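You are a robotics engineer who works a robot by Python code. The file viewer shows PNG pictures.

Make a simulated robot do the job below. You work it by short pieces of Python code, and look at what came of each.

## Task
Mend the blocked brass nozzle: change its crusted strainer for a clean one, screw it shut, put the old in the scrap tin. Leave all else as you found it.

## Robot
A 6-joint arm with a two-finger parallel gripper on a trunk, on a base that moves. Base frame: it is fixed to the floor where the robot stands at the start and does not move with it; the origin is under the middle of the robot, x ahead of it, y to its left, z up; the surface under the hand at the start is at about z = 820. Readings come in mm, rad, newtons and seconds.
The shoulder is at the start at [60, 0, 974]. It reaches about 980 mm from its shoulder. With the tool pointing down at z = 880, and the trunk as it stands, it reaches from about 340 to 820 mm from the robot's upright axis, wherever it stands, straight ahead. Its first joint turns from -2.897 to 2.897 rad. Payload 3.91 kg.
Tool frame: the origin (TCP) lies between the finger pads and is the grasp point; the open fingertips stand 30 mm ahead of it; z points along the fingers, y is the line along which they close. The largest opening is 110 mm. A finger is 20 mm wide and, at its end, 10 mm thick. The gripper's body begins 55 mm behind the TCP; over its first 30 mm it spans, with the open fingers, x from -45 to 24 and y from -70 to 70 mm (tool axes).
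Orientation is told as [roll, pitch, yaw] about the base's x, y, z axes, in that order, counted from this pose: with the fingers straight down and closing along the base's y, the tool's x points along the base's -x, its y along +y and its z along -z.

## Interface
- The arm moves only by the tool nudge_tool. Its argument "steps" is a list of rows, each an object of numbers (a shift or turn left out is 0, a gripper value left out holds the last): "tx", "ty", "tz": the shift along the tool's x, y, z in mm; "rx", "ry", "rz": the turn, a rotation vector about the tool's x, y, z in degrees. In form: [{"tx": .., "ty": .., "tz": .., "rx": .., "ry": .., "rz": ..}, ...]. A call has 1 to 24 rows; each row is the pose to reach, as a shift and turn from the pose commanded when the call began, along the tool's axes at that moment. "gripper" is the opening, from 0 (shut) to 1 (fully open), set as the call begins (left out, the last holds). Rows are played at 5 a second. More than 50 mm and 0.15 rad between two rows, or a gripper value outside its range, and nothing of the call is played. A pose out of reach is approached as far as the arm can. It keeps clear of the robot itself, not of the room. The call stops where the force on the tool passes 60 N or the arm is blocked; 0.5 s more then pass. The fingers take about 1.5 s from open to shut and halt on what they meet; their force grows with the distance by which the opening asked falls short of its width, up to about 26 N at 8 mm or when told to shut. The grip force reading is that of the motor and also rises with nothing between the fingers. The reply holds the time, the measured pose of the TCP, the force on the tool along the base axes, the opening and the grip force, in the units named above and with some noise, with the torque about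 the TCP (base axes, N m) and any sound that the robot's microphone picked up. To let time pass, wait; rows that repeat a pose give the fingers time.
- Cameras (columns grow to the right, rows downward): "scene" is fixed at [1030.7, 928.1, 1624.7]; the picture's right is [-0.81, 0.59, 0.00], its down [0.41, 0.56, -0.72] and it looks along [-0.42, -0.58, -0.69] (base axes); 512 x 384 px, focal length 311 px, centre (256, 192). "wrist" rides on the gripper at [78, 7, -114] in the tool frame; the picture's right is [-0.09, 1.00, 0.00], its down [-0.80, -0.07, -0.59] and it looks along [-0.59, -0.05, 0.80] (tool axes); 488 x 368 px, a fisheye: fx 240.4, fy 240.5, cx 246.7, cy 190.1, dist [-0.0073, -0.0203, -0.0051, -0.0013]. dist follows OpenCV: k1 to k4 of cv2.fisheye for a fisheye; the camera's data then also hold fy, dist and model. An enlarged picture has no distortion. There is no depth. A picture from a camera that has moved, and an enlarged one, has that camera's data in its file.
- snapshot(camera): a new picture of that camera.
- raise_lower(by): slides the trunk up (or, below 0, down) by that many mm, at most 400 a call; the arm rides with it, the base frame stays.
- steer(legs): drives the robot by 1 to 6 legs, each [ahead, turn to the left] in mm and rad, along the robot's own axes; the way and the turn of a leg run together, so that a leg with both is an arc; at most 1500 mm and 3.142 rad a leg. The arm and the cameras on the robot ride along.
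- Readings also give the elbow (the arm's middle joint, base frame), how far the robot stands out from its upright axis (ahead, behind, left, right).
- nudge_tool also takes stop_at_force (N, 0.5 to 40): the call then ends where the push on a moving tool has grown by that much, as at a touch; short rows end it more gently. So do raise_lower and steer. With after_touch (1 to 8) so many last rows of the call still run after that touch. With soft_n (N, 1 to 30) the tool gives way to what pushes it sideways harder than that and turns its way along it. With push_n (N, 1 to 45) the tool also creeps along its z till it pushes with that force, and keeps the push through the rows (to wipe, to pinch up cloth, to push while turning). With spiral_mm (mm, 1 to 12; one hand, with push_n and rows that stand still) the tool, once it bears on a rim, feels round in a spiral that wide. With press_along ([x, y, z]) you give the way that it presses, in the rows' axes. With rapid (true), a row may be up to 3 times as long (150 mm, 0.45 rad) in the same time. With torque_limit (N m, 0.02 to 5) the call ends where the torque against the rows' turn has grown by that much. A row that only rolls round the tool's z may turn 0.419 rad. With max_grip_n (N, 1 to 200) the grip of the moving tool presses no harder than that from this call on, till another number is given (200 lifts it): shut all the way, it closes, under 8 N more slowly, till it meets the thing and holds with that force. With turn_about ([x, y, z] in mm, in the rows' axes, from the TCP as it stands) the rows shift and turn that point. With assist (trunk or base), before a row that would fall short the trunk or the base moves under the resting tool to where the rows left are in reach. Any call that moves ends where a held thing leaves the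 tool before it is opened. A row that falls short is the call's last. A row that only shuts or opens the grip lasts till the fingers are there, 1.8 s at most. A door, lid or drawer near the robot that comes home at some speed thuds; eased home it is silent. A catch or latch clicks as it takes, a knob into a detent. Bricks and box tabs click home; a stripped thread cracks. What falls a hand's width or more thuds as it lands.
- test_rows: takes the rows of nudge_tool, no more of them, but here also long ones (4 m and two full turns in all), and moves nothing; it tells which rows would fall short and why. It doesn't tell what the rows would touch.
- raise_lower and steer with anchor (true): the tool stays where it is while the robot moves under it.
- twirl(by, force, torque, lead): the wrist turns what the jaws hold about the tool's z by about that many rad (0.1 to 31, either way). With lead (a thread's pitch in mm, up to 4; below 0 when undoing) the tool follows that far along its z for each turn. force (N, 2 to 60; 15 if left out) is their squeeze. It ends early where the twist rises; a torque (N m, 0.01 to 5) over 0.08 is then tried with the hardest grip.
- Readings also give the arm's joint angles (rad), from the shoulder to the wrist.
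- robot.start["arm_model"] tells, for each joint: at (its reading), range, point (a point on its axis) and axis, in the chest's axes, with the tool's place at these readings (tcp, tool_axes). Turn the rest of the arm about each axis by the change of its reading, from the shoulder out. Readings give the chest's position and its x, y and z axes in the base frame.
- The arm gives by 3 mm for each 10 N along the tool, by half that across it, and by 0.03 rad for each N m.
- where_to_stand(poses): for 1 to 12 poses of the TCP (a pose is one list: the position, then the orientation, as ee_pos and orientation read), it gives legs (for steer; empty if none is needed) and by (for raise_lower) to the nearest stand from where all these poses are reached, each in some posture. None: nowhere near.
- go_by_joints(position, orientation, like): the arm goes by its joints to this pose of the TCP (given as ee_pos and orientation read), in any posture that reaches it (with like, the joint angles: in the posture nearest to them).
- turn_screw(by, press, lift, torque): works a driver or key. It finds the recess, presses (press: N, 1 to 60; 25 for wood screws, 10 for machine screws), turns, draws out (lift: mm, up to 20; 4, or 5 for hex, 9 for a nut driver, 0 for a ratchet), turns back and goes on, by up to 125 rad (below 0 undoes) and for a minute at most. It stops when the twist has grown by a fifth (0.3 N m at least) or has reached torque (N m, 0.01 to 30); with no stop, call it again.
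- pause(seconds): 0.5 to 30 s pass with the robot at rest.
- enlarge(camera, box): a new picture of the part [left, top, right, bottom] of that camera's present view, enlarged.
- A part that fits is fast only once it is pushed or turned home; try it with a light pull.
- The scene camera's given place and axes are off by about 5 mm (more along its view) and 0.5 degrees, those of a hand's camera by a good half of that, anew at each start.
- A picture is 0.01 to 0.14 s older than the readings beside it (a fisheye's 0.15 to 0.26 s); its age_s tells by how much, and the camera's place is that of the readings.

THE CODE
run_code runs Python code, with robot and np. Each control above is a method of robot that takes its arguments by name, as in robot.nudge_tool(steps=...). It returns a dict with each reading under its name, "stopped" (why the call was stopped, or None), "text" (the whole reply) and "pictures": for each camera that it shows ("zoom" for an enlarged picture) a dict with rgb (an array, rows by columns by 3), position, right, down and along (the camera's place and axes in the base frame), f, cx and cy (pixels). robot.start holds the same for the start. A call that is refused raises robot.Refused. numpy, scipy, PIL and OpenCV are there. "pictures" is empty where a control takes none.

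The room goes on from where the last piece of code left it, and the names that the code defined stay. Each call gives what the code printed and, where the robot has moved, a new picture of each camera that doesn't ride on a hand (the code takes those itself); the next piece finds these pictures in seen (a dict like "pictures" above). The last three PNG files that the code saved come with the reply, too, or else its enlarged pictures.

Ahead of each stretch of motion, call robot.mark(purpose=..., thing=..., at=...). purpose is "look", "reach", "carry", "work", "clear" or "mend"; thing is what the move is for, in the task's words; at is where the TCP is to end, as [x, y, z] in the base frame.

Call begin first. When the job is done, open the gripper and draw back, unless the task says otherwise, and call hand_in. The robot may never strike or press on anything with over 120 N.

Request:
begin()

```text
The code runs in /workdir/runs/start0.
time_s: 0.0
ee_pos: [331.6, -272.8, 1185.0]
orientation: [0.002, 0.0, 0.0]
force: [-1.2, -0.6, 0.5]
wrist_torque: [0.03, -0.02, 0.03]
width: 109.8
grip_force: 0.0
joint angles: [0.787, -0.061, 0.0, 1.689, 0.0, 1.513, -0.787]
elbow: [71.5, -8.8, 1377.2]
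trunk travel left (down, up): [-399.0, 211.0]
robot x, y, heading: [0.4, 2.1, 0.002]
stands out: [387.0, 260.0, 263.0, 343.0]
chest position: [0.7, -0.4, 973.4]
chest axes: [[1.0, 0.0001, 0.0], [-0.0001, 1.0, 0.0], [0.0, 0.0, 1.0]]
at 0 s; pictures: scene
```

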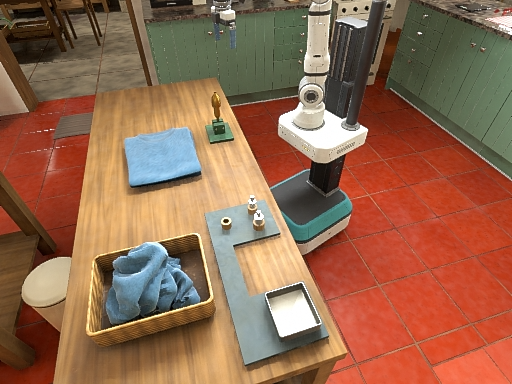

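```python
print(robot.start.keys())
print(robot.start['text'])
print(robot.start['arm_model'])
p=robot.start['pictures']
for k,v in p.items(): print(k,{a:b for a,b in v.items() if a!='rgb'})
a=robot.enlarge(camera='scene',box=[200,180,290,248])
b=robot.enlarge(camera='scene',box=[175,85,260,149])
c=robot.enlarge(camera='scene',box=[225,270,345,360])
```

```text
dict_keys(['stopped', 'text', 'time_s', 'ee_pos', 'orientation', 'force', 'wrist_torque', 'width', 'grip_force', 'joint angles', 'elbow', 'trunk travel left (down, up)', 'robot x, y, heading', 'stands out', 'chest position', 'chest axes', 'pictures', 'arm_model'])
time_s: 0.0
ee_pos: [331.6, -272.8, 1185.0]
orientation: [0.002, 0.0, 0.0]
force: [-1.2, -0.6, 0.5]
wrist_torque: [0.03, -0.02, 0.03]
width: 109.8
grip_force: 0.0
joint angles: [0.787, -0.061, 0.0, 1.689, 0.0, 1.513, -0.787]
elbow: [71.5, -8.8, 1377.2]
trunk travel left (down, up): [-399.0, 211.0]
robot x, y, heading: [0.4, 2.1, 0.002]
stands out: [387.0, 260.0, 263.0, 343.0]
chest position: [0.7, -0.4, 973.4]
chest axes: [[1.0, 0.0001, 0.0], [-0.0001, 1.0, 0.0], [0.0, 0.0, 1.0]]
{'at': [0.78697, -0.06109, 0.0, 1.68965, 0.0, 1.51303, -0.78697], 'range': [[-2.86234, 2.86234], [-1.46608, 2.05949], [0.0, 0.0], [0.03491, 2.56563], [-2.86234, 2.86234], [-2.00713, 2.00713], [-3.00197, 3.00197]], 'point': [[60.0, 0.0, -159.8], [60.0, 0.0, 0.2], [54.8, 5.2, 119.9], [69.4, -9.4, 401.7], [154.4, -94.7, 432.6], [331.7, -272.6, 418.1], [331.7, -272.6, 348.1]], 'axis': [[0.0, 0.0, -1.0], [0.7082, 0.706, 0.0], [0.0, 0.0, 0.0], [0.7082, 0.706, 0.0], [0.7049, -0.707, -0.0578], [0.7082, 0.706, 0.0], [-0.0001, 0.0001, -1.0]], 'slides': [False, False, False, False, False, False, False], 'tcp': [331.7, -272.6, 213.1], 'tool_axes': [[-1.0, 0.0, 0.0001], [0.0, 1.0, 0.0001],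 [-0.0001, 0.0001, -1.0]]}
scene {'position': array([1030.7,  928.1, 1624.7]), 'right': array([-0.8084,  0.5886,  0.    ]), 'down': array([ 0.4083,  0.5608, -0.7203]), 'along': array([-0.424 , -0.5823, -0.6936]), 'f': 311.4, 'cx': 256.0, 'cy': 192.0, 'age_s': 0.099}
wrist {'position': array([ 253.8, -265.5, 1300.1]), 'right': array([ 0.0878,  0.9961, -0.001 ]), 'down': array([ 0.8015, -0.07  ,  0.5939]), 'along': array([ 0.5916, -0.0528, -0.8046]), 'f': 240.4, 'cx': 246.7, 'cy': 190.1, 'fy': 240.5, 'dist': array([-0.0073, -0.0203, -0.0051, -0.0013]), 'model': 'fisheye', 'age_s': 0.182}
at 0 s; pictures: 002_zoom.png, 003_zoom.png, 004_zoom.png
```

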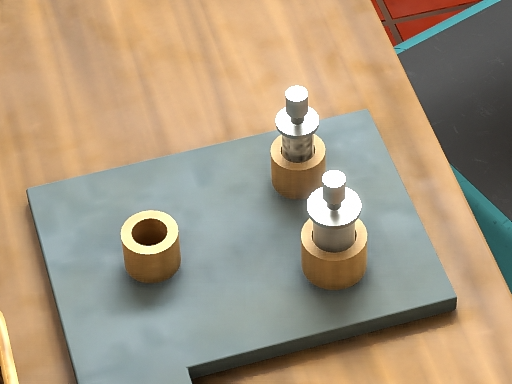

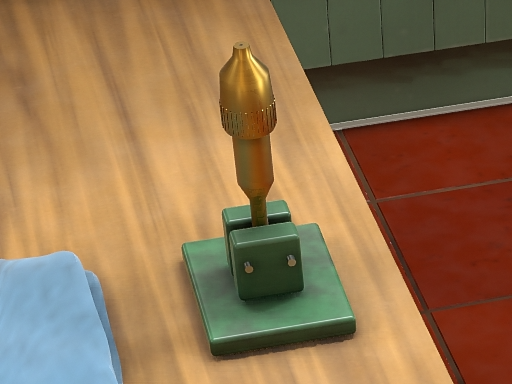

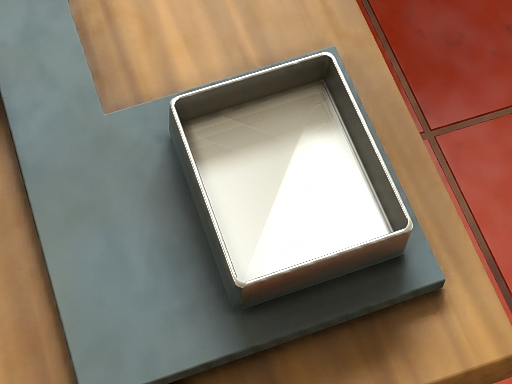

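```python
from PIL import Image
import cv2
def save(pic,name,scale=1):
    im=Image.fromarray(np.asarray(pic['rgb']).astype(np.uint8))
    if scale!=1: im=im.resize((int(im.width*scale),int(im.height*scale)),Image.LANCZOS)
    im.save(name)
w=robot.snapshot(camera='wrist')
save(w['pictures']['wrist'],'w.png',2)
a=robot.enlarge(camera='scene',box=[236,190,276,236])
save(a['pictures']['zoom'],'a.png',2)
print({k:v for k,v in a['pictures']['zoom'].items() if k!='rgb'}, a['pictures']['zoom']['rgb'].shape)
s=robot.snapshot(camera='scene')
save(s['pictures']['scene'],'s.png',2)
```

```text
{'position': array([1030.7,  928.1, 1624.7]), 'right': array([-0.8084,  0.5886,  0.    ]), 'down': array([ 0.4083,  0.5608, -0.7203]), 'along': array([-0.424 , -0.5823, -0.6936]), 'f': 2599.4, 'cx': 256.0, 'cy': 16.7, 'age_s': 0.099} (384, 512, 3)
at 0 s; pictures: w.png, a.png, s.png
```

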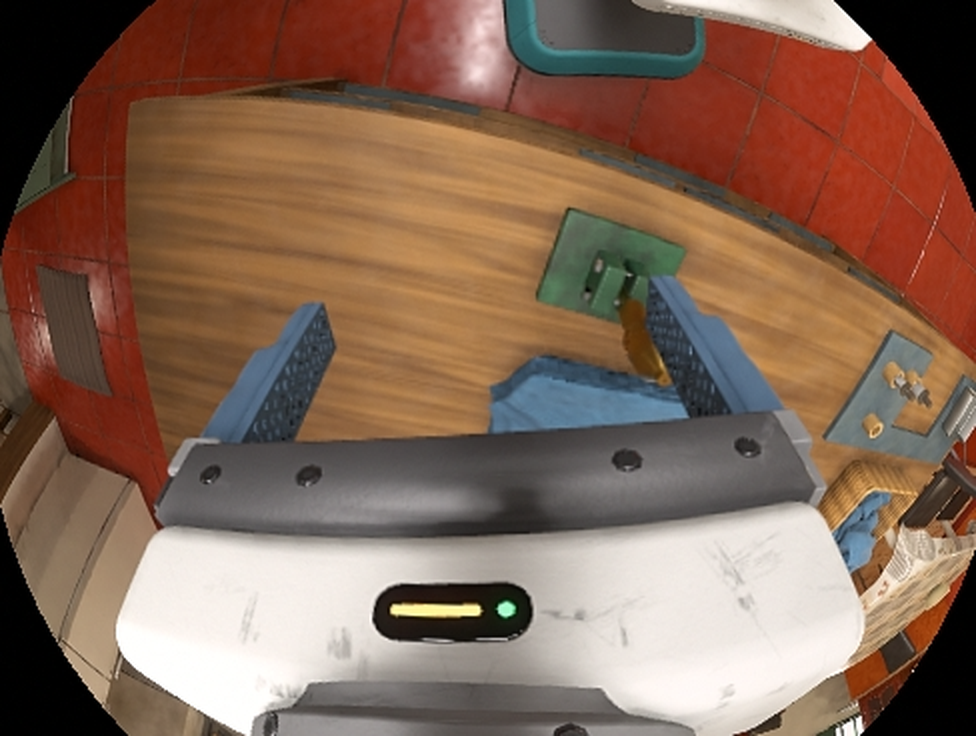

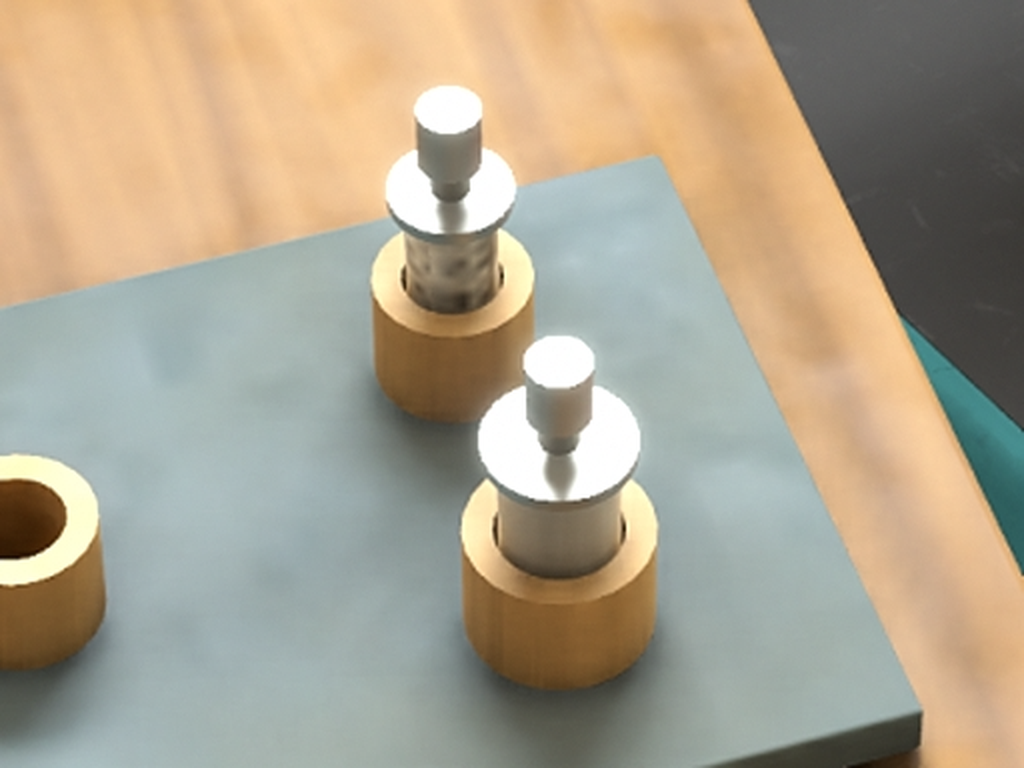

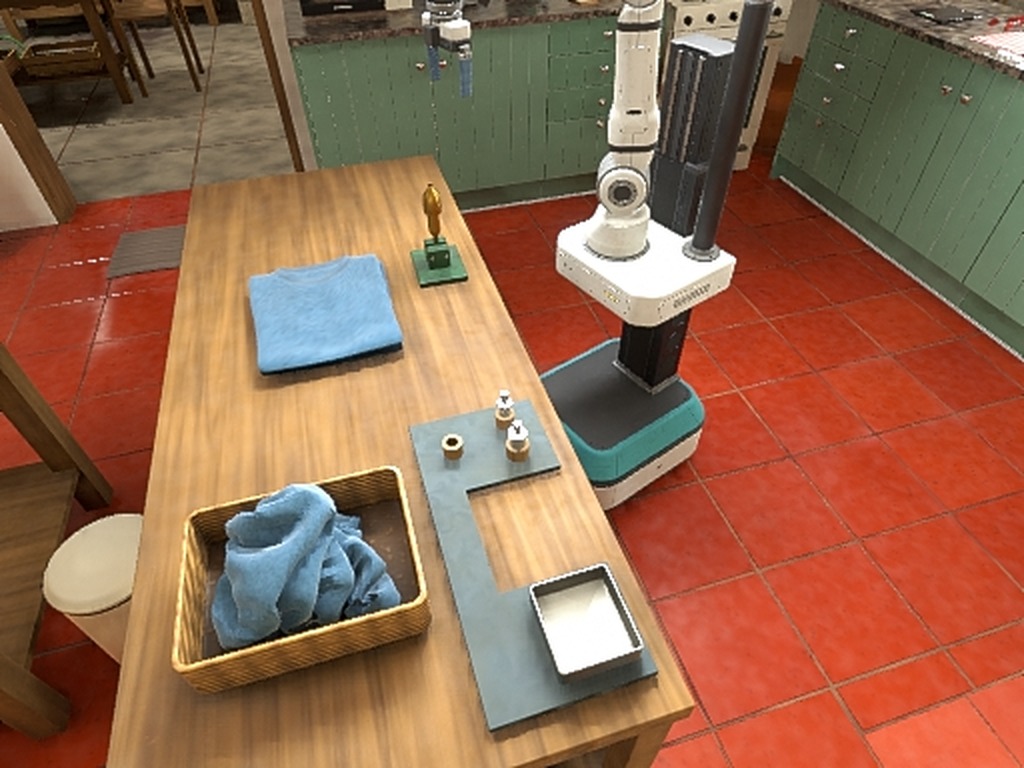

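```python
from scipy.spatial.transform import Rotation as Rot
def ray(pic,u,v):
    if pic.get('model')=='fisheye':
        K=np.array([[pic['f'],0,pic['cx']],[0,pic['fy'],pic['cy']],[0,0,1.]])
        q=cv2.fisheye.undistortPoints(np.array([[[u,v]]],float),K,np.array(pic['dist'],float))[0,0]
    else: q=((u-pic['cx'])/pic['f'],(v-pic['cy'])/pic.get('fy',pic['f']))
    d=np.array(pic['right'])*q[0]+np.array(pic['down'])*q[1]+np.array(pic['along'])
    return np.array(pic['position'],float),d/np.linalg.norm(d)
def atz(pic,u,v,z):
    o,d=ray(pic,u,v); return o+d*(z-o[2])/d[2]
def proj(pic,P):
    d=np.array(P,float)-pic['position']; x,y,z=d@pic['right'],d@pic['down'],d@pic['along']
    if pic.get('model')=='fisheye':
        r=np.hypot(x,y); th=np.arctan2(r,z); k=pic['dist']
        t=th*(1+k[0]*th**2+k[1]*th**4+k[2]*th**6+k[3]*th**8)
        return np.array([pic['cx']+pic['f']*t*x/r,pic['cy']+pic['fy']*t*y/r])
    return np.array([pic['cx']+pic['f']*x/z,pic['cy']+pic['f']*y/z])
def tri(*rays):
    A=np.zeros((3,3));b=np.zeros(3)
    for o,d in rays:
        M=np.eye(3)-np.outer(d,d);A+=M;b+=M@o
    P=np.linalg.solve(A,b)
    return P,[float(np.linalg.norm(np.cross(P-o,d))) for o,d in rays]
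np.set_printoptions(precision=2,suppress=True)
S=s['pictures']['scene']; W0=w['pictures']['wrist']
z1=robot.enlarge(camera='wrist',box=[255,95,375,205])['pictures']['zoom']
z2=robot.enlarge(camera='wrist',box=[410,160,480,235])['pictures']['zoom']
z3=robot.enlarge(camera='scene',box=[184,88,250,146])['pictures']['zoom']
for z in (z1,z2,z3): print({k:v for k,v in z.items() if k!='rgb'},z['rgb'].shape)
save(z1,'a.png',2);save(z2,'b.png',2);save(z3,'c.png',2)
```

```text
{'position': array([ 253.8, -265.5, 1300.1]), 'right': array([ 0.09,  1.  , -0.  ]), 'down': array([ 0.8 , -0.07,  0.59]), 'along': array([ 0.59, -0.05, -0.8 ]), 'f': 811.2, 'cx': -28.1, 'cy': 407.0, 'age_s': 0.182} (488, 488, 3)
{'position': array([ 253.8, -265.5, 1300.1]), 'right': array([ 0.09,  1.  , -0.  ]), 'down': array([ 0.8 , -0.07,  0.59]), 'along': array([ 0.59, -0.05, -0.8 ]), 'f': 604.7, 'cx': -494.7, 'cy': 211.6, 'age_s': 0.182} (488, 488, 3)
{'position': array([1030.7,  928.1, 1624.7]), 'right': array([-0.81,  0.59,  0.  ]), 'down': array([ 0.41,  0.56, -0.72]), 'along': array([-0.42, -0.58, -0.69]), 'f': 2061.6, 'cx': 514.2, 'cy': 688.6, 'age_s': 0.099} (384, 512, 3)
at 0 s; pictures: a.png, b.png, c.png
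```

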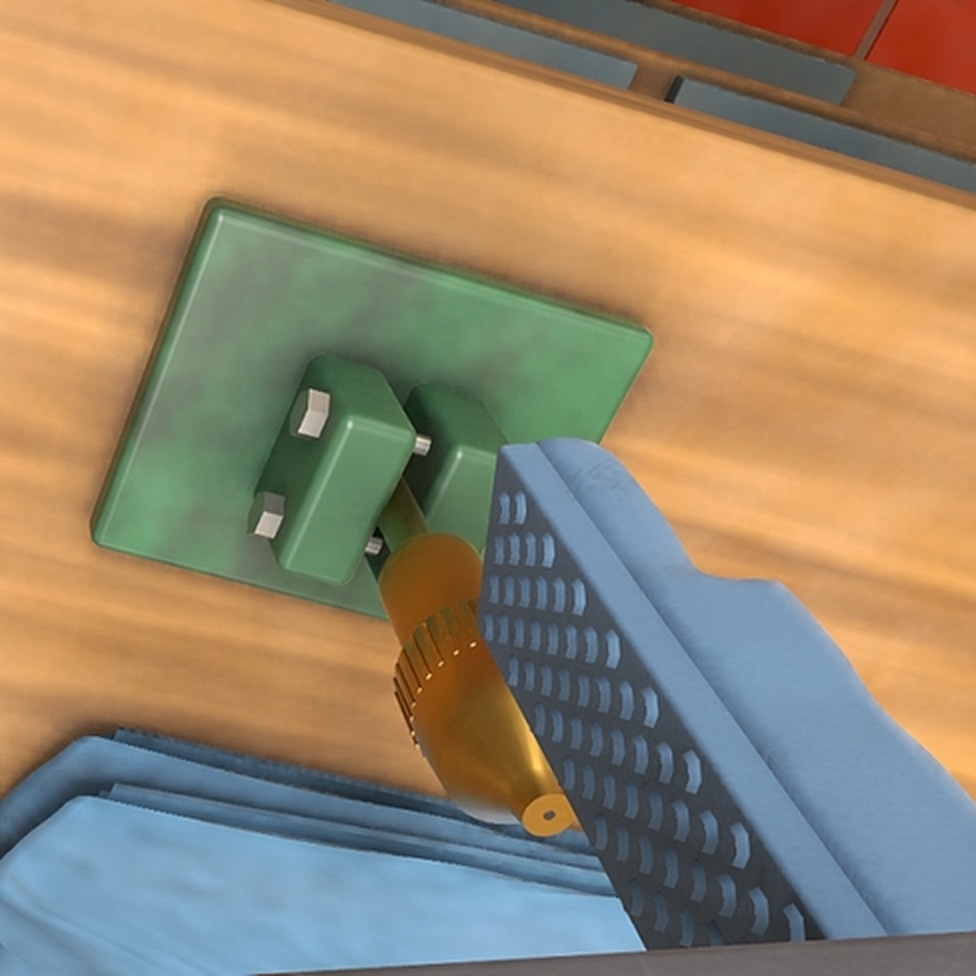

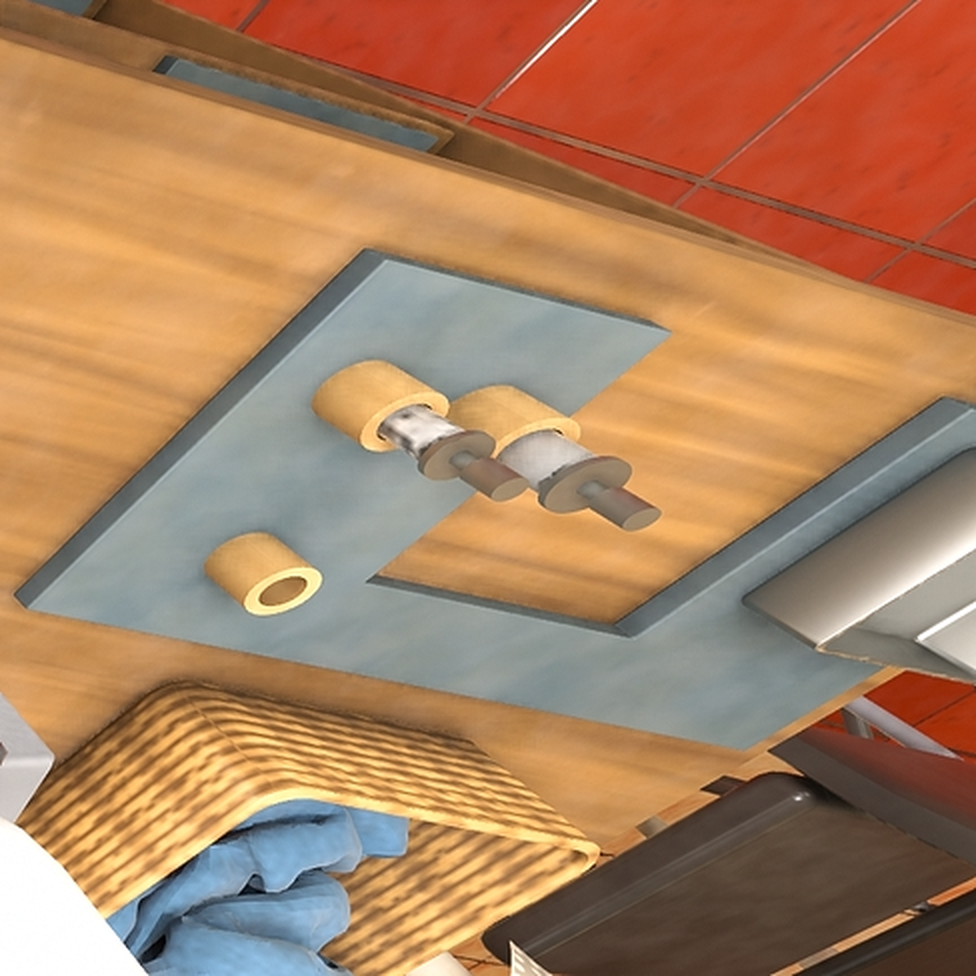

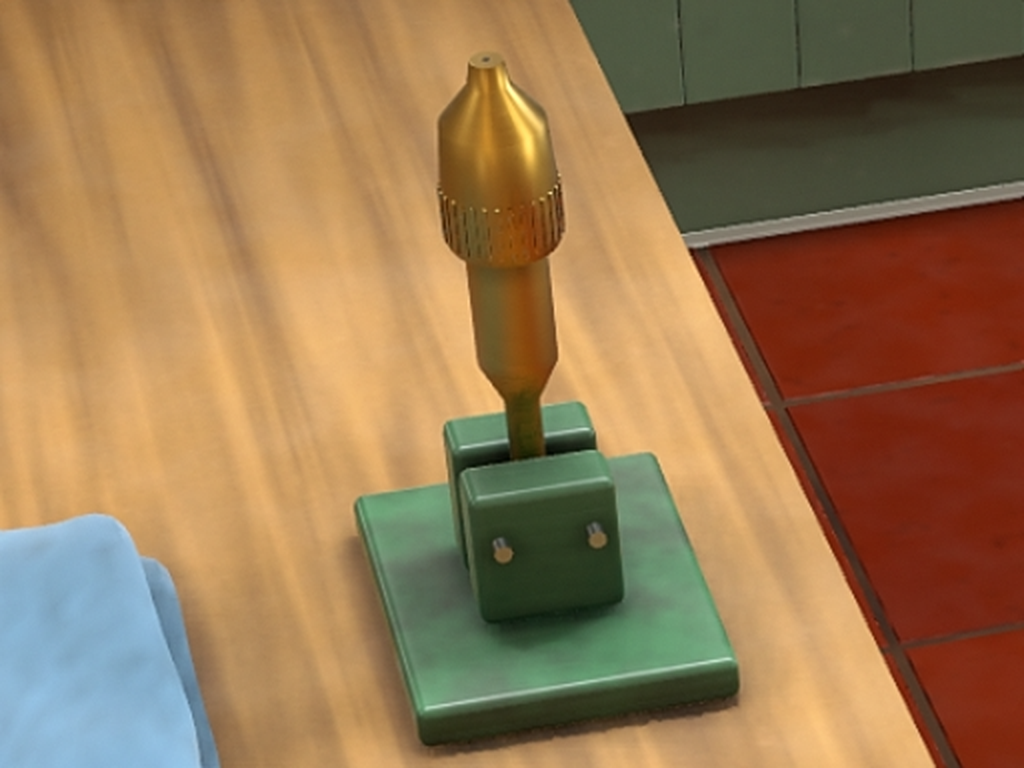

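```python
ZA=a['pictures']['zoom']
def T(p1,a1,p2,a2,s=2):
    return tri(ray(p1,a1[0]/s,a1[1]/s),ray(p2,a2[0]/s,a2[1]/s))
tip=T(z1,(548,815),z3,(486,60)); print('tip',tip)
print('base corners',T(z1,(650,330),z3,(737,660)),T(z1,(215,205),z3,(653,455)),T(z1,(95,540),z3,(357,499)))
kA=T(z2,(510,488),ZA,(448,109)); kB=T(z2,(642,518),ZA,(559,361)); print('knobs',kA,kB)
fA=T(z2,(459,457),ZA,(451,190)); fB=T(z2,(590,487),ZA,(559,440)); print('flanges',fA,fB)
print('mat corner',T(z2,(385,258),ZA,(655,156)),T(z2,(670,330),ZA,(921,710)))
Z4=robot.enlarge(camera='scene',box=[200,180,290,248])['pictures']['zoom']
hC=tri(ray(z2,283/2,591/2),ray(Z4,149.5,231.5)); print('empty holder top',hC)
def size(pic,P,px,s=2): return px/s*((P-pic['position'])@pic['along'])/pic['f']
print('A knob,flange,body,holder',size(ZA,kA[0],67),size(ZA,fA[0],130),size(ZA,fA[0]-[0,0,15],91),size(ZA,fA[0]-[0,0,25],163))
print('B knob,flange,body,holder',size(ZA,kB[0],71),size(ZA,fB[0],162),size(ZA,fB[0]-[0,0,15],124),size(ZA,fB[0]-[0,0,25],196))
print('C holder, hole',size(Z4,hC[0],58,1),size(Z4,hC[0],36,1))
print('cap',size(z3,tip[0]-[0,0,40],114),size(z3,tip[0]-[0,0,65],124),'body',size(z3,tip[0]-[0,0,100],82),'tip',size(z3,tip[0],37))
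for dz in range(0,200,10): print(dz,proj(z3,tip[0]-[0,0,dz])*2,proj(z1,tip[0]-[0,0,dz])*2)
```

```text
tip (array([ 457.86, -155.94, 1029.68]), [5.91261262097062, 5.912612620970692])
base corners (array([430.99, -73.43, 839.56]), [7.035063767850197, 7.035063767850227]) (array([ 384.59, -199.02,  840.24]), [6.916218832379569, 6.9162188323794105]) (array([ 483.59, -235.67,  841.16]), [6.281351715643225, 6.281351715643219])
knobs (array([622.72, 333.6 , 909.58]), [7.6416572402412415, 7.641657240241287]) (array([645.08, 400.25, 909.75]), [7.745648395174004, 7.745648395174034])
flanges (array([623.13, 334.14, 887.64]), [8.073668933074215, 8.073668933074115]) (array([645.47, 400.81, 888.47]), [7.860079247784632, 7.860079247784684])
mat corner (array([552.73, 310.31, 835.27]), [7.841746943946009, 7.841746943946103]) (array([602.73, 460.51, 835.42]), [8.140104772213062, 8.140104772212972])
empty holder top (array([727.7 , 334.7 , 862.12]), [8.164998979366338, 8.164998979366489])
A knob,flange,body,holder 13.083060077067357 25.753366583512165 18.20946863431064 32.83442740881206
B knob,flange,body,holder 13.203078273644012 30.569861817503437 23.64730614055258 37.63949421958252
C holder, hole 33.08124678741019 20.53318766115115
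cap 36.345813322164126 40.05552102427991 body 26.971116545009462 tip 11.54748427198438
0 [467.74  53.15] [565.02 790.97]
10 [470.75  83.2 ] [550.39 763.22]
20 [473.72 112.93] [536.44 736.75]
30 [476.66 142.35] [523.11 711.48]
40 [479.57 171.46] [510.38 687.32]
50 [482.45 200.26] [498.19 664.21]
60 [485.31 228.76] [486.52 642.07]
70 [488.13 256.97] [475.33 620.84]
80 [490.92 284.88] [464.59 600.48]
90 [493.68 312.51] [454.29 580.93]
100 [496.42 339.85] [444.38 562.14]
110 [499.12 366.92] [434.85 544.07]
120 [501.8  393.71] [425.68 526.67]
130 [504.45 420.23] [416.85 509.92]
140 [507.08 446.49] [408.33 493.77]
150 [509.68 472.48] [400.12 478.19]
160 [512.25 498.22] [392.2  463.16]
170 [514.8 523.7] [384.55 448.64]
180 [517.33 548.94] [377.15 434.62]
190 [519.82 573.92] [370.   421.05]
at 0 s; pictures: 011_zoom.png
```

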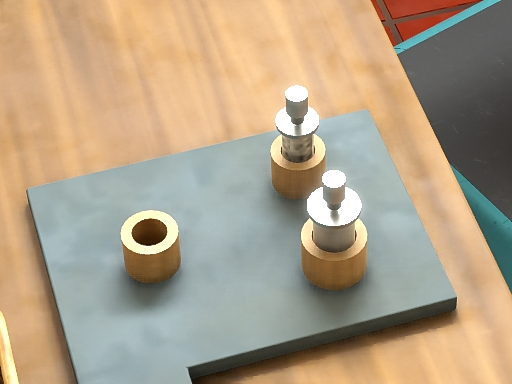

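```python
z5=robot.enlarge(camera='scene',box=[185,0,260,56])['pictures']['zoom']
z6=robot.enlarge(camera='wrist',box=[120,10,440,170])['pictures']['zoom']
z7=robot.enlarge(camera='wrist',box=[110,130,200,220])['pictures']['zoom']
save(z5,'a.png',2);save(z6,'b.png',2);save(z7,'c.png',2)
R0=np.diag([-1.,1,-1])
def Rof(o): return Rot.from_euler('xyz',o).as_matrix()@R0
st=robot.start
def toolpt(r,p): return np.array(r['ee_pos'])+Rof(r['orientation'])@np.array(p,float)
for p in [(10,55,30),(-10,55,30),(10,65,30),(-10,65,30),(10,-55,30),(-10,-55,30),(10,-65,30),(-10,-65,30)]:
    P=toolpt(st,p); print(p,proj(z5,P)*2,proj(z1,P)*2,proj(z7,P)*2)
print('table corners',[atz(S,u/2,v/2,820) for u,v in [(433,155),(693,705),(192,187)]])
print('tin',[atz(c['pictures']['zoom'],u,v,865) for u,v in [(171,98),(332,52),(413,228),(238,287)]])
print('cloth',[atz(S,u/2,v/2,825) for u,v in [(380,258),(402,347),(260,374)]])
```

```text
(10, 55, 30) [636.79 669.65] [508.32 444.7 ] [2122.1   164.87]
(-10, 55, 30) [581.11 683.78] [485.26 627.6 ] [2092.19  402.07]
(10, 65, 30) [654.71 679.27] [615.46 436.13] [2261.04  153.76]
(-10, 65, 30) [598.9  693.53] [584.67 620.24] [2221.1   392.53]
(10, -55, 30) [449.79 569.28] [-622.19  535.13] [655.99 282.15]
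(-10, -55, 30) [395.58 582.12] [-566.72  705.46] [727.94 503.04]
(10, -65, 30) [433.66 560.63] [-720.79  543.02] [528.12 292.38]
(-10, -65, 30) [379.59 573.35] [-658.73  712.27] [608.61 511.87]
table corners [array([ 145.6 , -691.93,  820.  ]), array([691.78, 835.76, 820.  ]), array([ 792.64, -906.94,  820.  ])]
tin [array([772.47, 614.02, 865.  ]), array([670.94, 649.05, 865.  ]), array([709.  , 759.63, 865.  ]), array([810.94, 726.04, 865.  ])]
cloth [array([ 541.33, -269.55,  825.  ]), array([655.34,  43.9 , 825.  ]), array([909.39, -44.47, 825.  ])]
at 0 s; pictures: a.png, b.png, c.png
```

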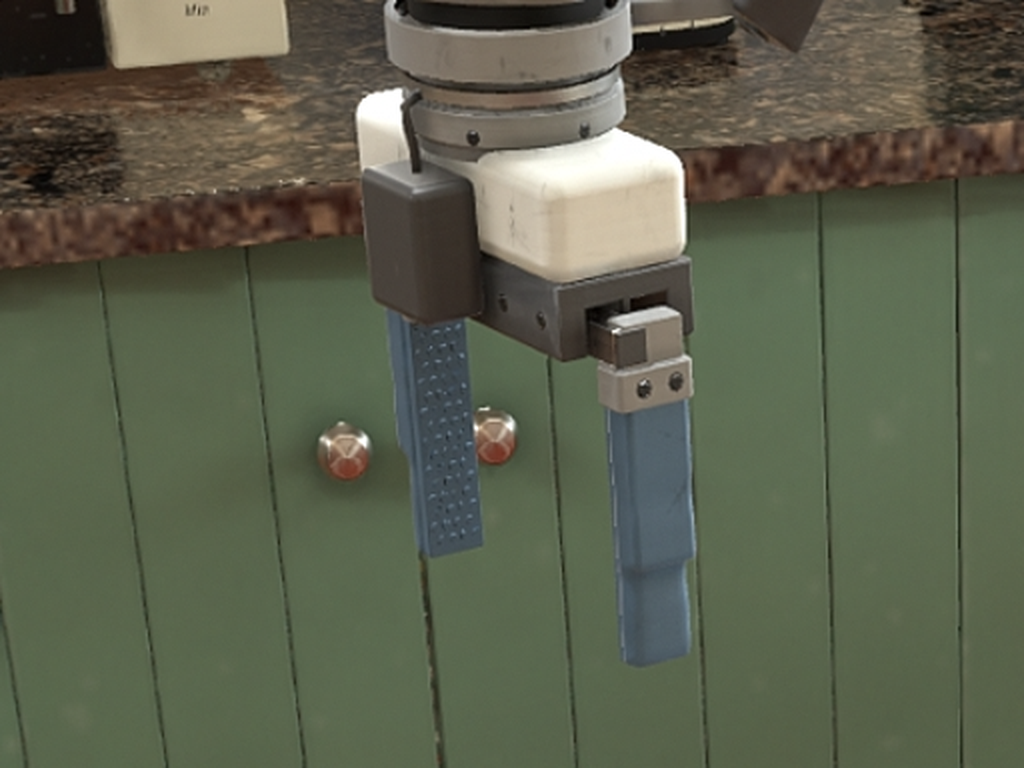

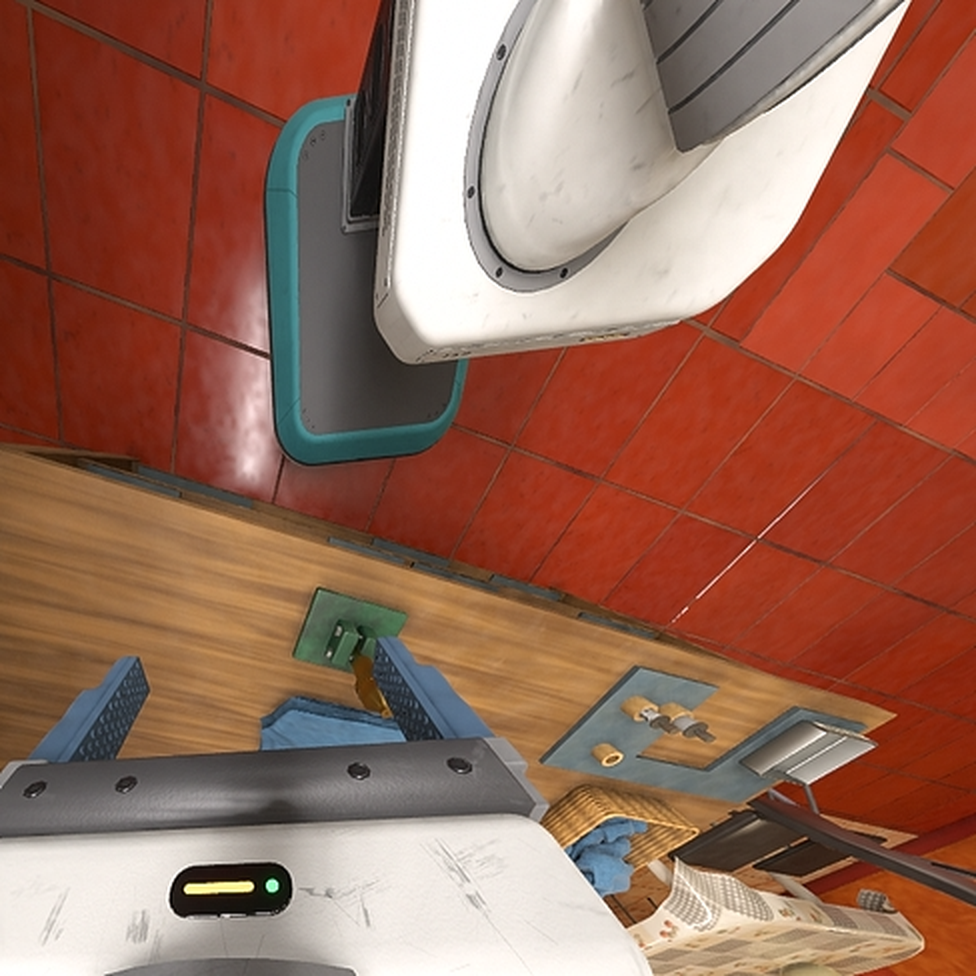

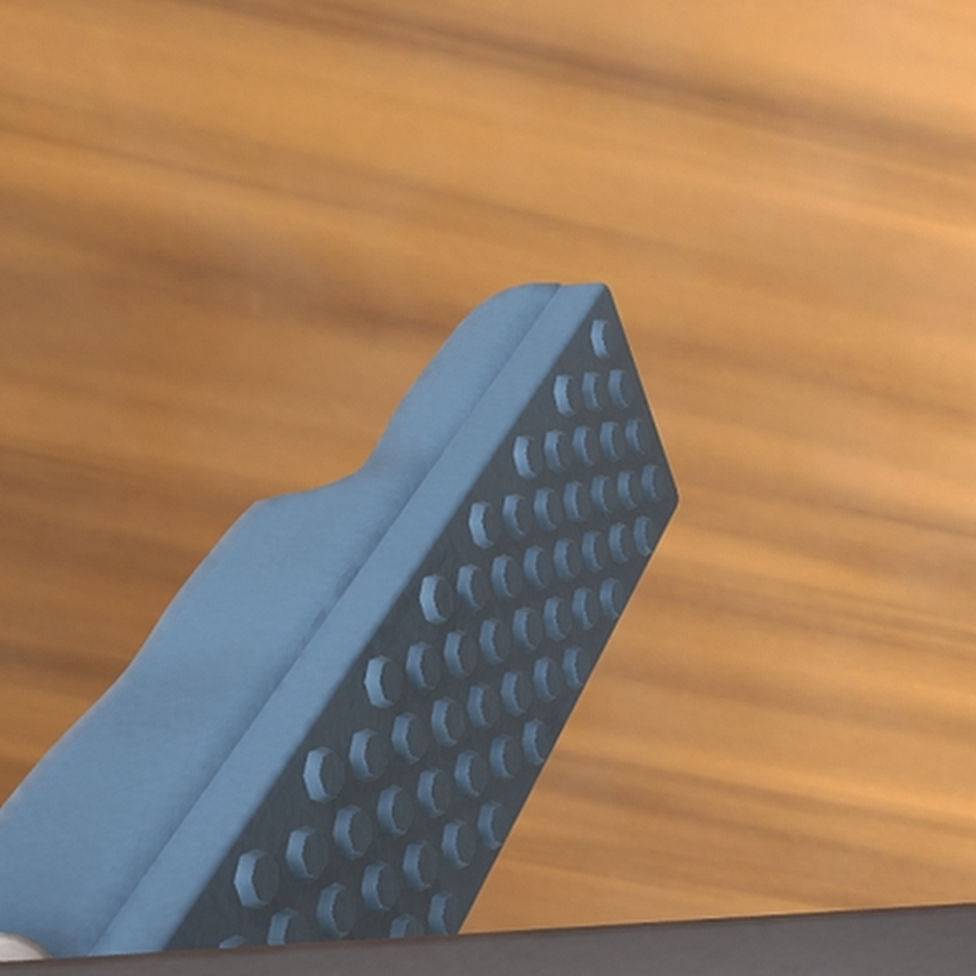

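```python
from scipy.optimize import least_squares
OBS=[]   # (pic, kind, u, v, name or ('F',reading,sx,sy), sigma px)
def ob(pic,kind,uv,name,s=2,sig=1.0): OBS.append((pic,kind,uv[0]/s,uv[1]/s,name,sig))
ob(z5,'s',(483,545),('F',st,1,-1)); ob(z5,'s',(430,558),('F',st,-1,-1)); ob(z5,'s',(621,658),('F',st,-1,1),sig=1.5)
ob(z1,'w',(501,447),('F',st,1,1)); ob(z1,'w',(478,626),('F',st,-1,1)); ob(z7,'w',(606,284),('F',st,1,-1)); ob(z7,'w',(679,498),('F',st,-1,-1))
ob(z1,'w',(548,815),'tip');ob(z3,'s',(486,60),'tip')
for n,p,q in [('b1',(650,330),(737,660)),('b2',(215,205),(653,455)),('b3',(95,540),(357,499))]:
    ob(z1,'w',p,n,sig=3);ob(z3,'s',q,n,sig=2)
for n,p,q in [('kA',(510,488),(448,109)),('kB',(642,518),(559,361)),('fA',(459,457),(451,190)),('fB',(590,487),(559,440)),('m1',(385,258),(655,156)),('m2',(670,330),(921,710))]:
    ob(z2,'w',p,n);ob(ZA,'s',q,n,sig=1.5)
ob(z2,'w',(283,591),'hC');ob(Z4,'s',(149.5,231.5),'hC',s=1)
ob(z2,'w',(27,606),'m3');ob(Z4,'s',(27,189),'m3',s=1)
def corr(pic,d):
    M=np.array([pic['right'],pic['down'],pic['along']],float).T
    q=dict(pic); M2=M@Rot.from_rotvec(d[3:]).as_matrix()
    q['position']=np.array(pic['position'])+M@d[:3]; q['right'],q['down'],q['along']=M2.T
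    return q
CAL={'s':np.zeros(6),'w':np.zeros(6)}; PTS={}
def BA(verbose=True):
    names=sorted({o[4] for o in OBS if isinstance(o[4],str)})
    x0=[CAL['s'],CAL['w'],[10,0.8,30]]
    for n in names: x0.append(tri(*[ray(corr(o[0],CAL[o[1]]),o[2],o[3]) for o in OBS if o[4]==n])[0])
    x0=np.concatenate(x0)
    def f(x):
        d={'s':x[:6],'w':x[6:12]}; fx=x[12:15]; P=dict(zip(names,x[15:].reshape(-1,3)))
        r=[x[:3]/[5,5,8],x[3:6]/0.009,x[6:9]/[3,3,4],x[9:12]/0.005,(fx-[10,0.8,30])/[0.4,0.6,0.5]]
        for pic,k,u,v,n,sig in OBS:
            X=P[n] if isinstance(n,str) else toolpt(n[1],(n[2]*fx[0],n[3]*(n[1]['width']/2+fx[1]),fx[2]))
            r.append((proj(corr(pic,d[k]),X)-[u,v])/sig)
        return np.concatenate(r)
    s_=least_squares(f,x0,x_scale='jac'); x=s_.x
    C=np.linalg.inv(s_.jac.T@s_.jac); sd=np.sqrt(np.diag(C))
    CAL['s'],CAL['w']=x[:6],x[6:12]
    PTS.update(dict(zip(names,x[15:].reshape(-1,3))))
    if verbose:
        print('scene',x[:3],np.degrees(x[3:6]),'wrist',x[6:9],np.degrees(x[9:12]),'sd',sd[6:9],'finger',x[12:15],'cost',s_.cost)
        for i,n in enumerate(names): print(n,PTS[n],sd[15+3*i:18+3*i])
        r=s_.fun[15:].reshape(-1,2)
        print([(o[4] if isinstance(o[4],str) else 'F',o[1],np.round(e,1).tolist()) for o,e in zip(OBS,r) if np.abs(e).max()>1.5])
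BA()
```

```text
scene [-4.41  0.45 -0.99] [-0.31 -0.44  0.29] wrist [ 2.15 -0.1   1.91] [ 0.04  0.08 -0.2 ] sd [0.66 0.74 1.34] finger [ 9.64  1.01 29.97] cost 3.4310914011454
b1 [439.19 -73.38 833.47] [1.97 2.07 2.35]
b2 [ 392.9  -200.09  832.72] [1.82 1.86 2.42]
b3 [ 493.13 -236.62  833.83] [2.   2.1  2.45]
fA [629.29 334.6  883.73] [2.38 3.31 2.42]
fB [651.31 401.11 884.68] [2.52 3.6  2.6 ]
hC [734.5  336.01 858.67] [2.78 3.44 2.62]
kA [628.89 334.15 905.89] [2.32 3.29 2.35]
kB [650.81 400.54 906.05] [2.46 3.58 2.54]
m1 [559.08 310.37 830.96] [2.31 3.19 2.5 ]
m2 [608.23 460.22 831.04] [2.6  3.86 2.89]
m3 [765.5  242.31 831.23] [2.87 3.17 2.59]
tip [ 467.25 -154.46 1023.96] [1.05 0.94 1.11]
[]
at 0 s; pictures: none, as the robot has not moved
```

```python
def zoomat(cam,P,half,base=None):
    base=base or robot.snapshot(camera=cam)['pictures'][cam]
    u,v=proj(corr(base,CAL[cam[0]]),P)
    return robot.enlarge(camera=cam,box=[int(round(u-half)),int(round(v-half)),int(round(u+half)),int(round(v+half))])['pictures']['zoom']
def overlay(pic,kind,circles,name,s=2,pts=()):
    im=cv2.resize(np.asarray(pic['rgb']).astype(np.uint8),None,fx=s,fy=s,interpolation=cv2.INTER_CUBIC)
    q=corr(pic,CAL[kind])
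    for C,r in circles:
        for t in np.linspace(0,2*np.pi,40,endpoint=False):
            u,v=proj(q,np.array(C)+[r*np.cos(t),r*np.sin(t),0])*s
            cv2.circle(im,(int(round(u)),int(round(v))),1,(255,0,255),-1)
    for P in pts:
        u,v=proj(q,P)*s; cv2.drawMarker(im,(int(round(u)),int(round(v))),(0,255,255),cv2.MARKER_CROSS,10,1)
    Image.fromarray(im).save(name)
t=PTS['tip']
overlay(z3,'s',[(t,5.7),(t-[0,0,22],17.5),(t-[0,0,47],19.5),(t-[0,0,65],19.5),(t-[0,0,112],13.5)],'a.png')
z8=zoomat('wrist',(PTS['fA']+PTS['fB'])/2-[0,0,15],14); save(z8,'b.png',2)
z9=robot.enlarge(camera='scene',box=[75,220,235,350])['pictures']['zoom']; save(z9,'c.png',2)
```

```text
at 0 s; pictures: a.png, b.png, c.png
```

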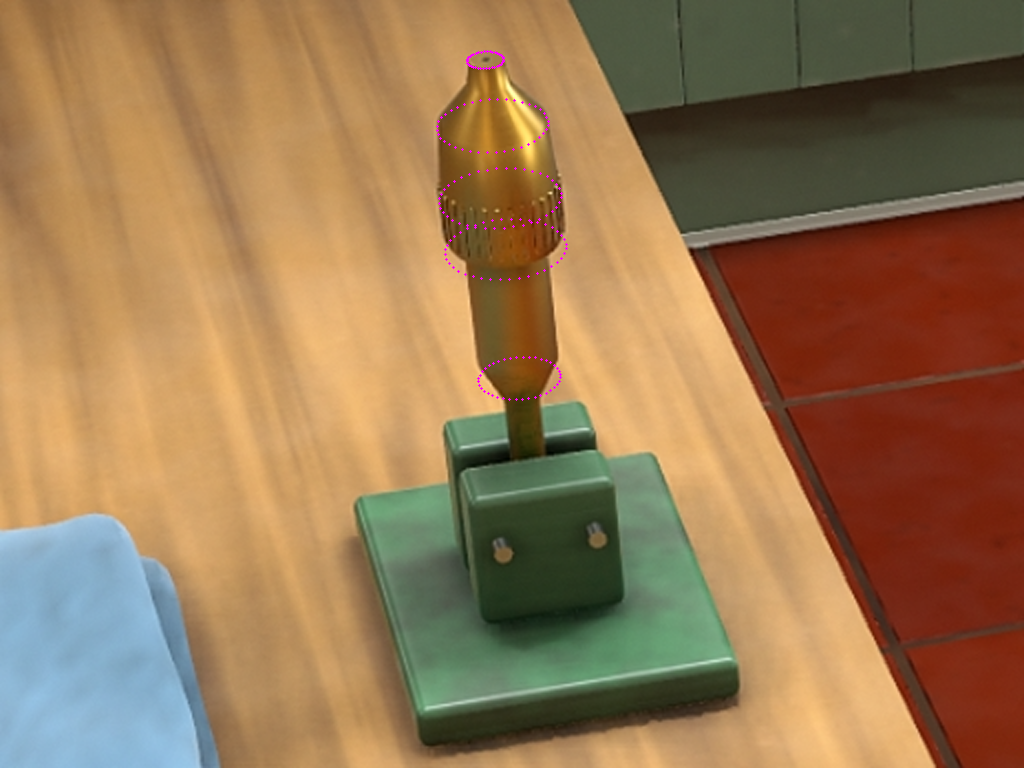

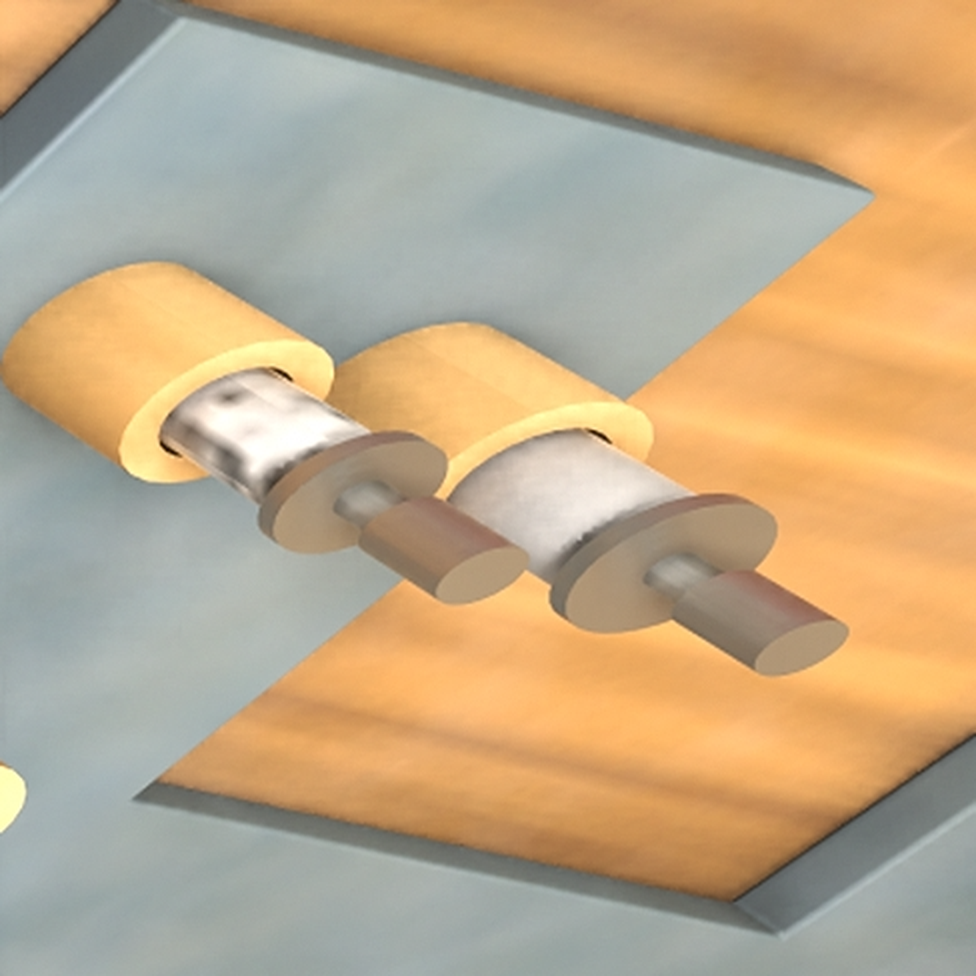

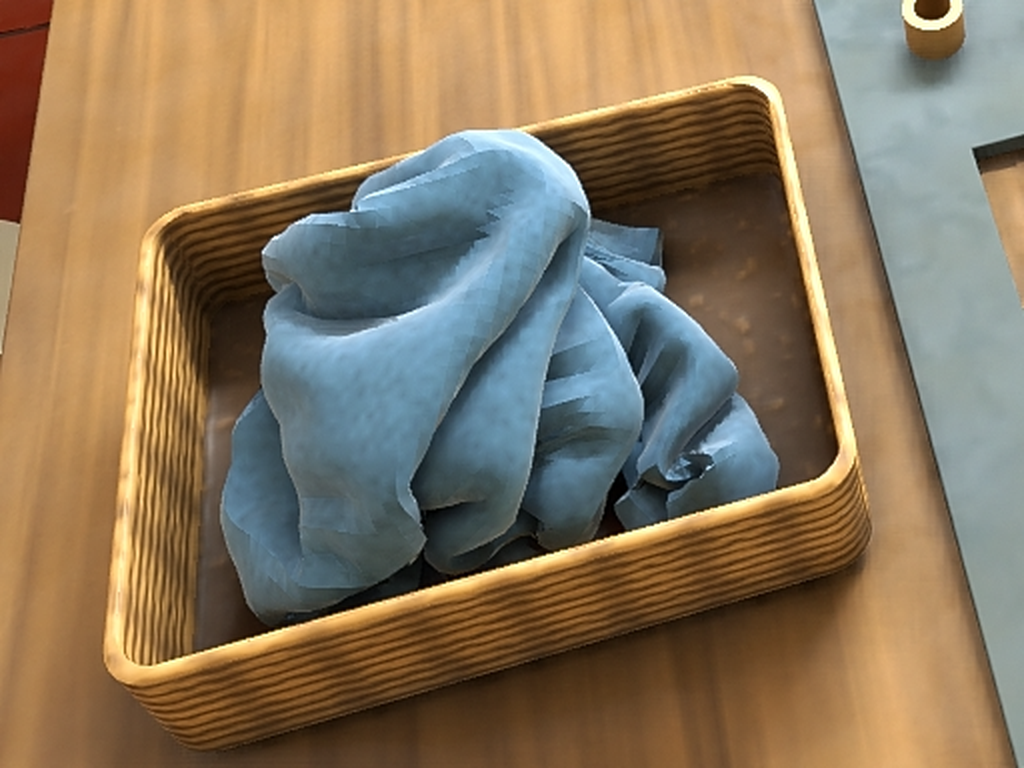

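```python
Sc=corr(S,CAL['s']); Wc=corr(W0,CAL['w'])
e1,e2=[atz(Sc,u/2,v/2,820) for u,v in [(433,155),(693,705)]]
ed=(e2-e1)/np.linalg.norm(e2-e1); en=np.array([ed[1],-ed[0],0]); print(e1,e2,ed,np.arctan2(ed[1],ed[0]),'dist',e1@en)
cz=corr(c['pictures']['zoom'],CAL['s'])
for z in (860,865,870): 
    q=[atz(cz,u,v,z) for u,v in [(171,98),(332,52),(413,228),(238,287)]]; print(z,q,np.mean(q,0))
print('tin bottom',atz(cz,238,308,830),atz(cz,404,254,830))
TIN=np.mean(q,0)
za=robot.enlarge(camera='wrist',box=[250,45,370,125])['pictures']['zoom']; save(za,'a.png',2)
zb=robot.enlarge(camera='wrist',box=[90,10,260,90])['pictures']['zoom']; save(zb,'b.png',2)
zc=robot.enlarge(camera='scene',box=[240,95,400,265])['pictures']['zoom']; save(zc,'c.png',2)
r=robot.where_to_stand(poses=[[467,-154,990,0,0,0],[467,-154,1100,0,0,0],[629,334,920,0,0,0],[TIN[0],TIN[1],900,0,0,0.5],[TIN[0],TIN[1],1000,0,0,0.5]])
print(r['text'])
```

```text
[ 169.3  -681.69  820.  ] [705.83 832.9  820.  ] [0.33 0.94 0.  ] 1.2303505922914202 dist 387.20526693283557
860 [array([784.25, 609.77, 860.  ]), array([682.76, 645.13, 860.  ]), array([720.58, 756.01, 860.  ]), array([822.57, 722.23, 860.  ])] [752.54 683.28 860.  ]
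865 [array([785.89, 611.83, 865.  ]), array([685.06, 646.97, 865.  ]), array([722.64, 757.12, 865.  ]), array([823.96, 723.56, 865.  ])] [754.39 684.87 865.  ]
870 [array([787.53, 613.9 , 870.  ]), array([687.37, 648.81, 870.  ]), array([724.69, 758.23, 870.  ]), array([825.34, 724.89, 870.  ])] [756.23 686.46 870.  ]
tin bottom [821.63 723.28 830.  ] [723.39 757.24 830.  ]
legs: [[0.0, 1.19], [403.9, 0.0], [0.0, -1.19]]
by: 200.0
at 0 s; pictures: scene, a.png, b.png, c.png
```

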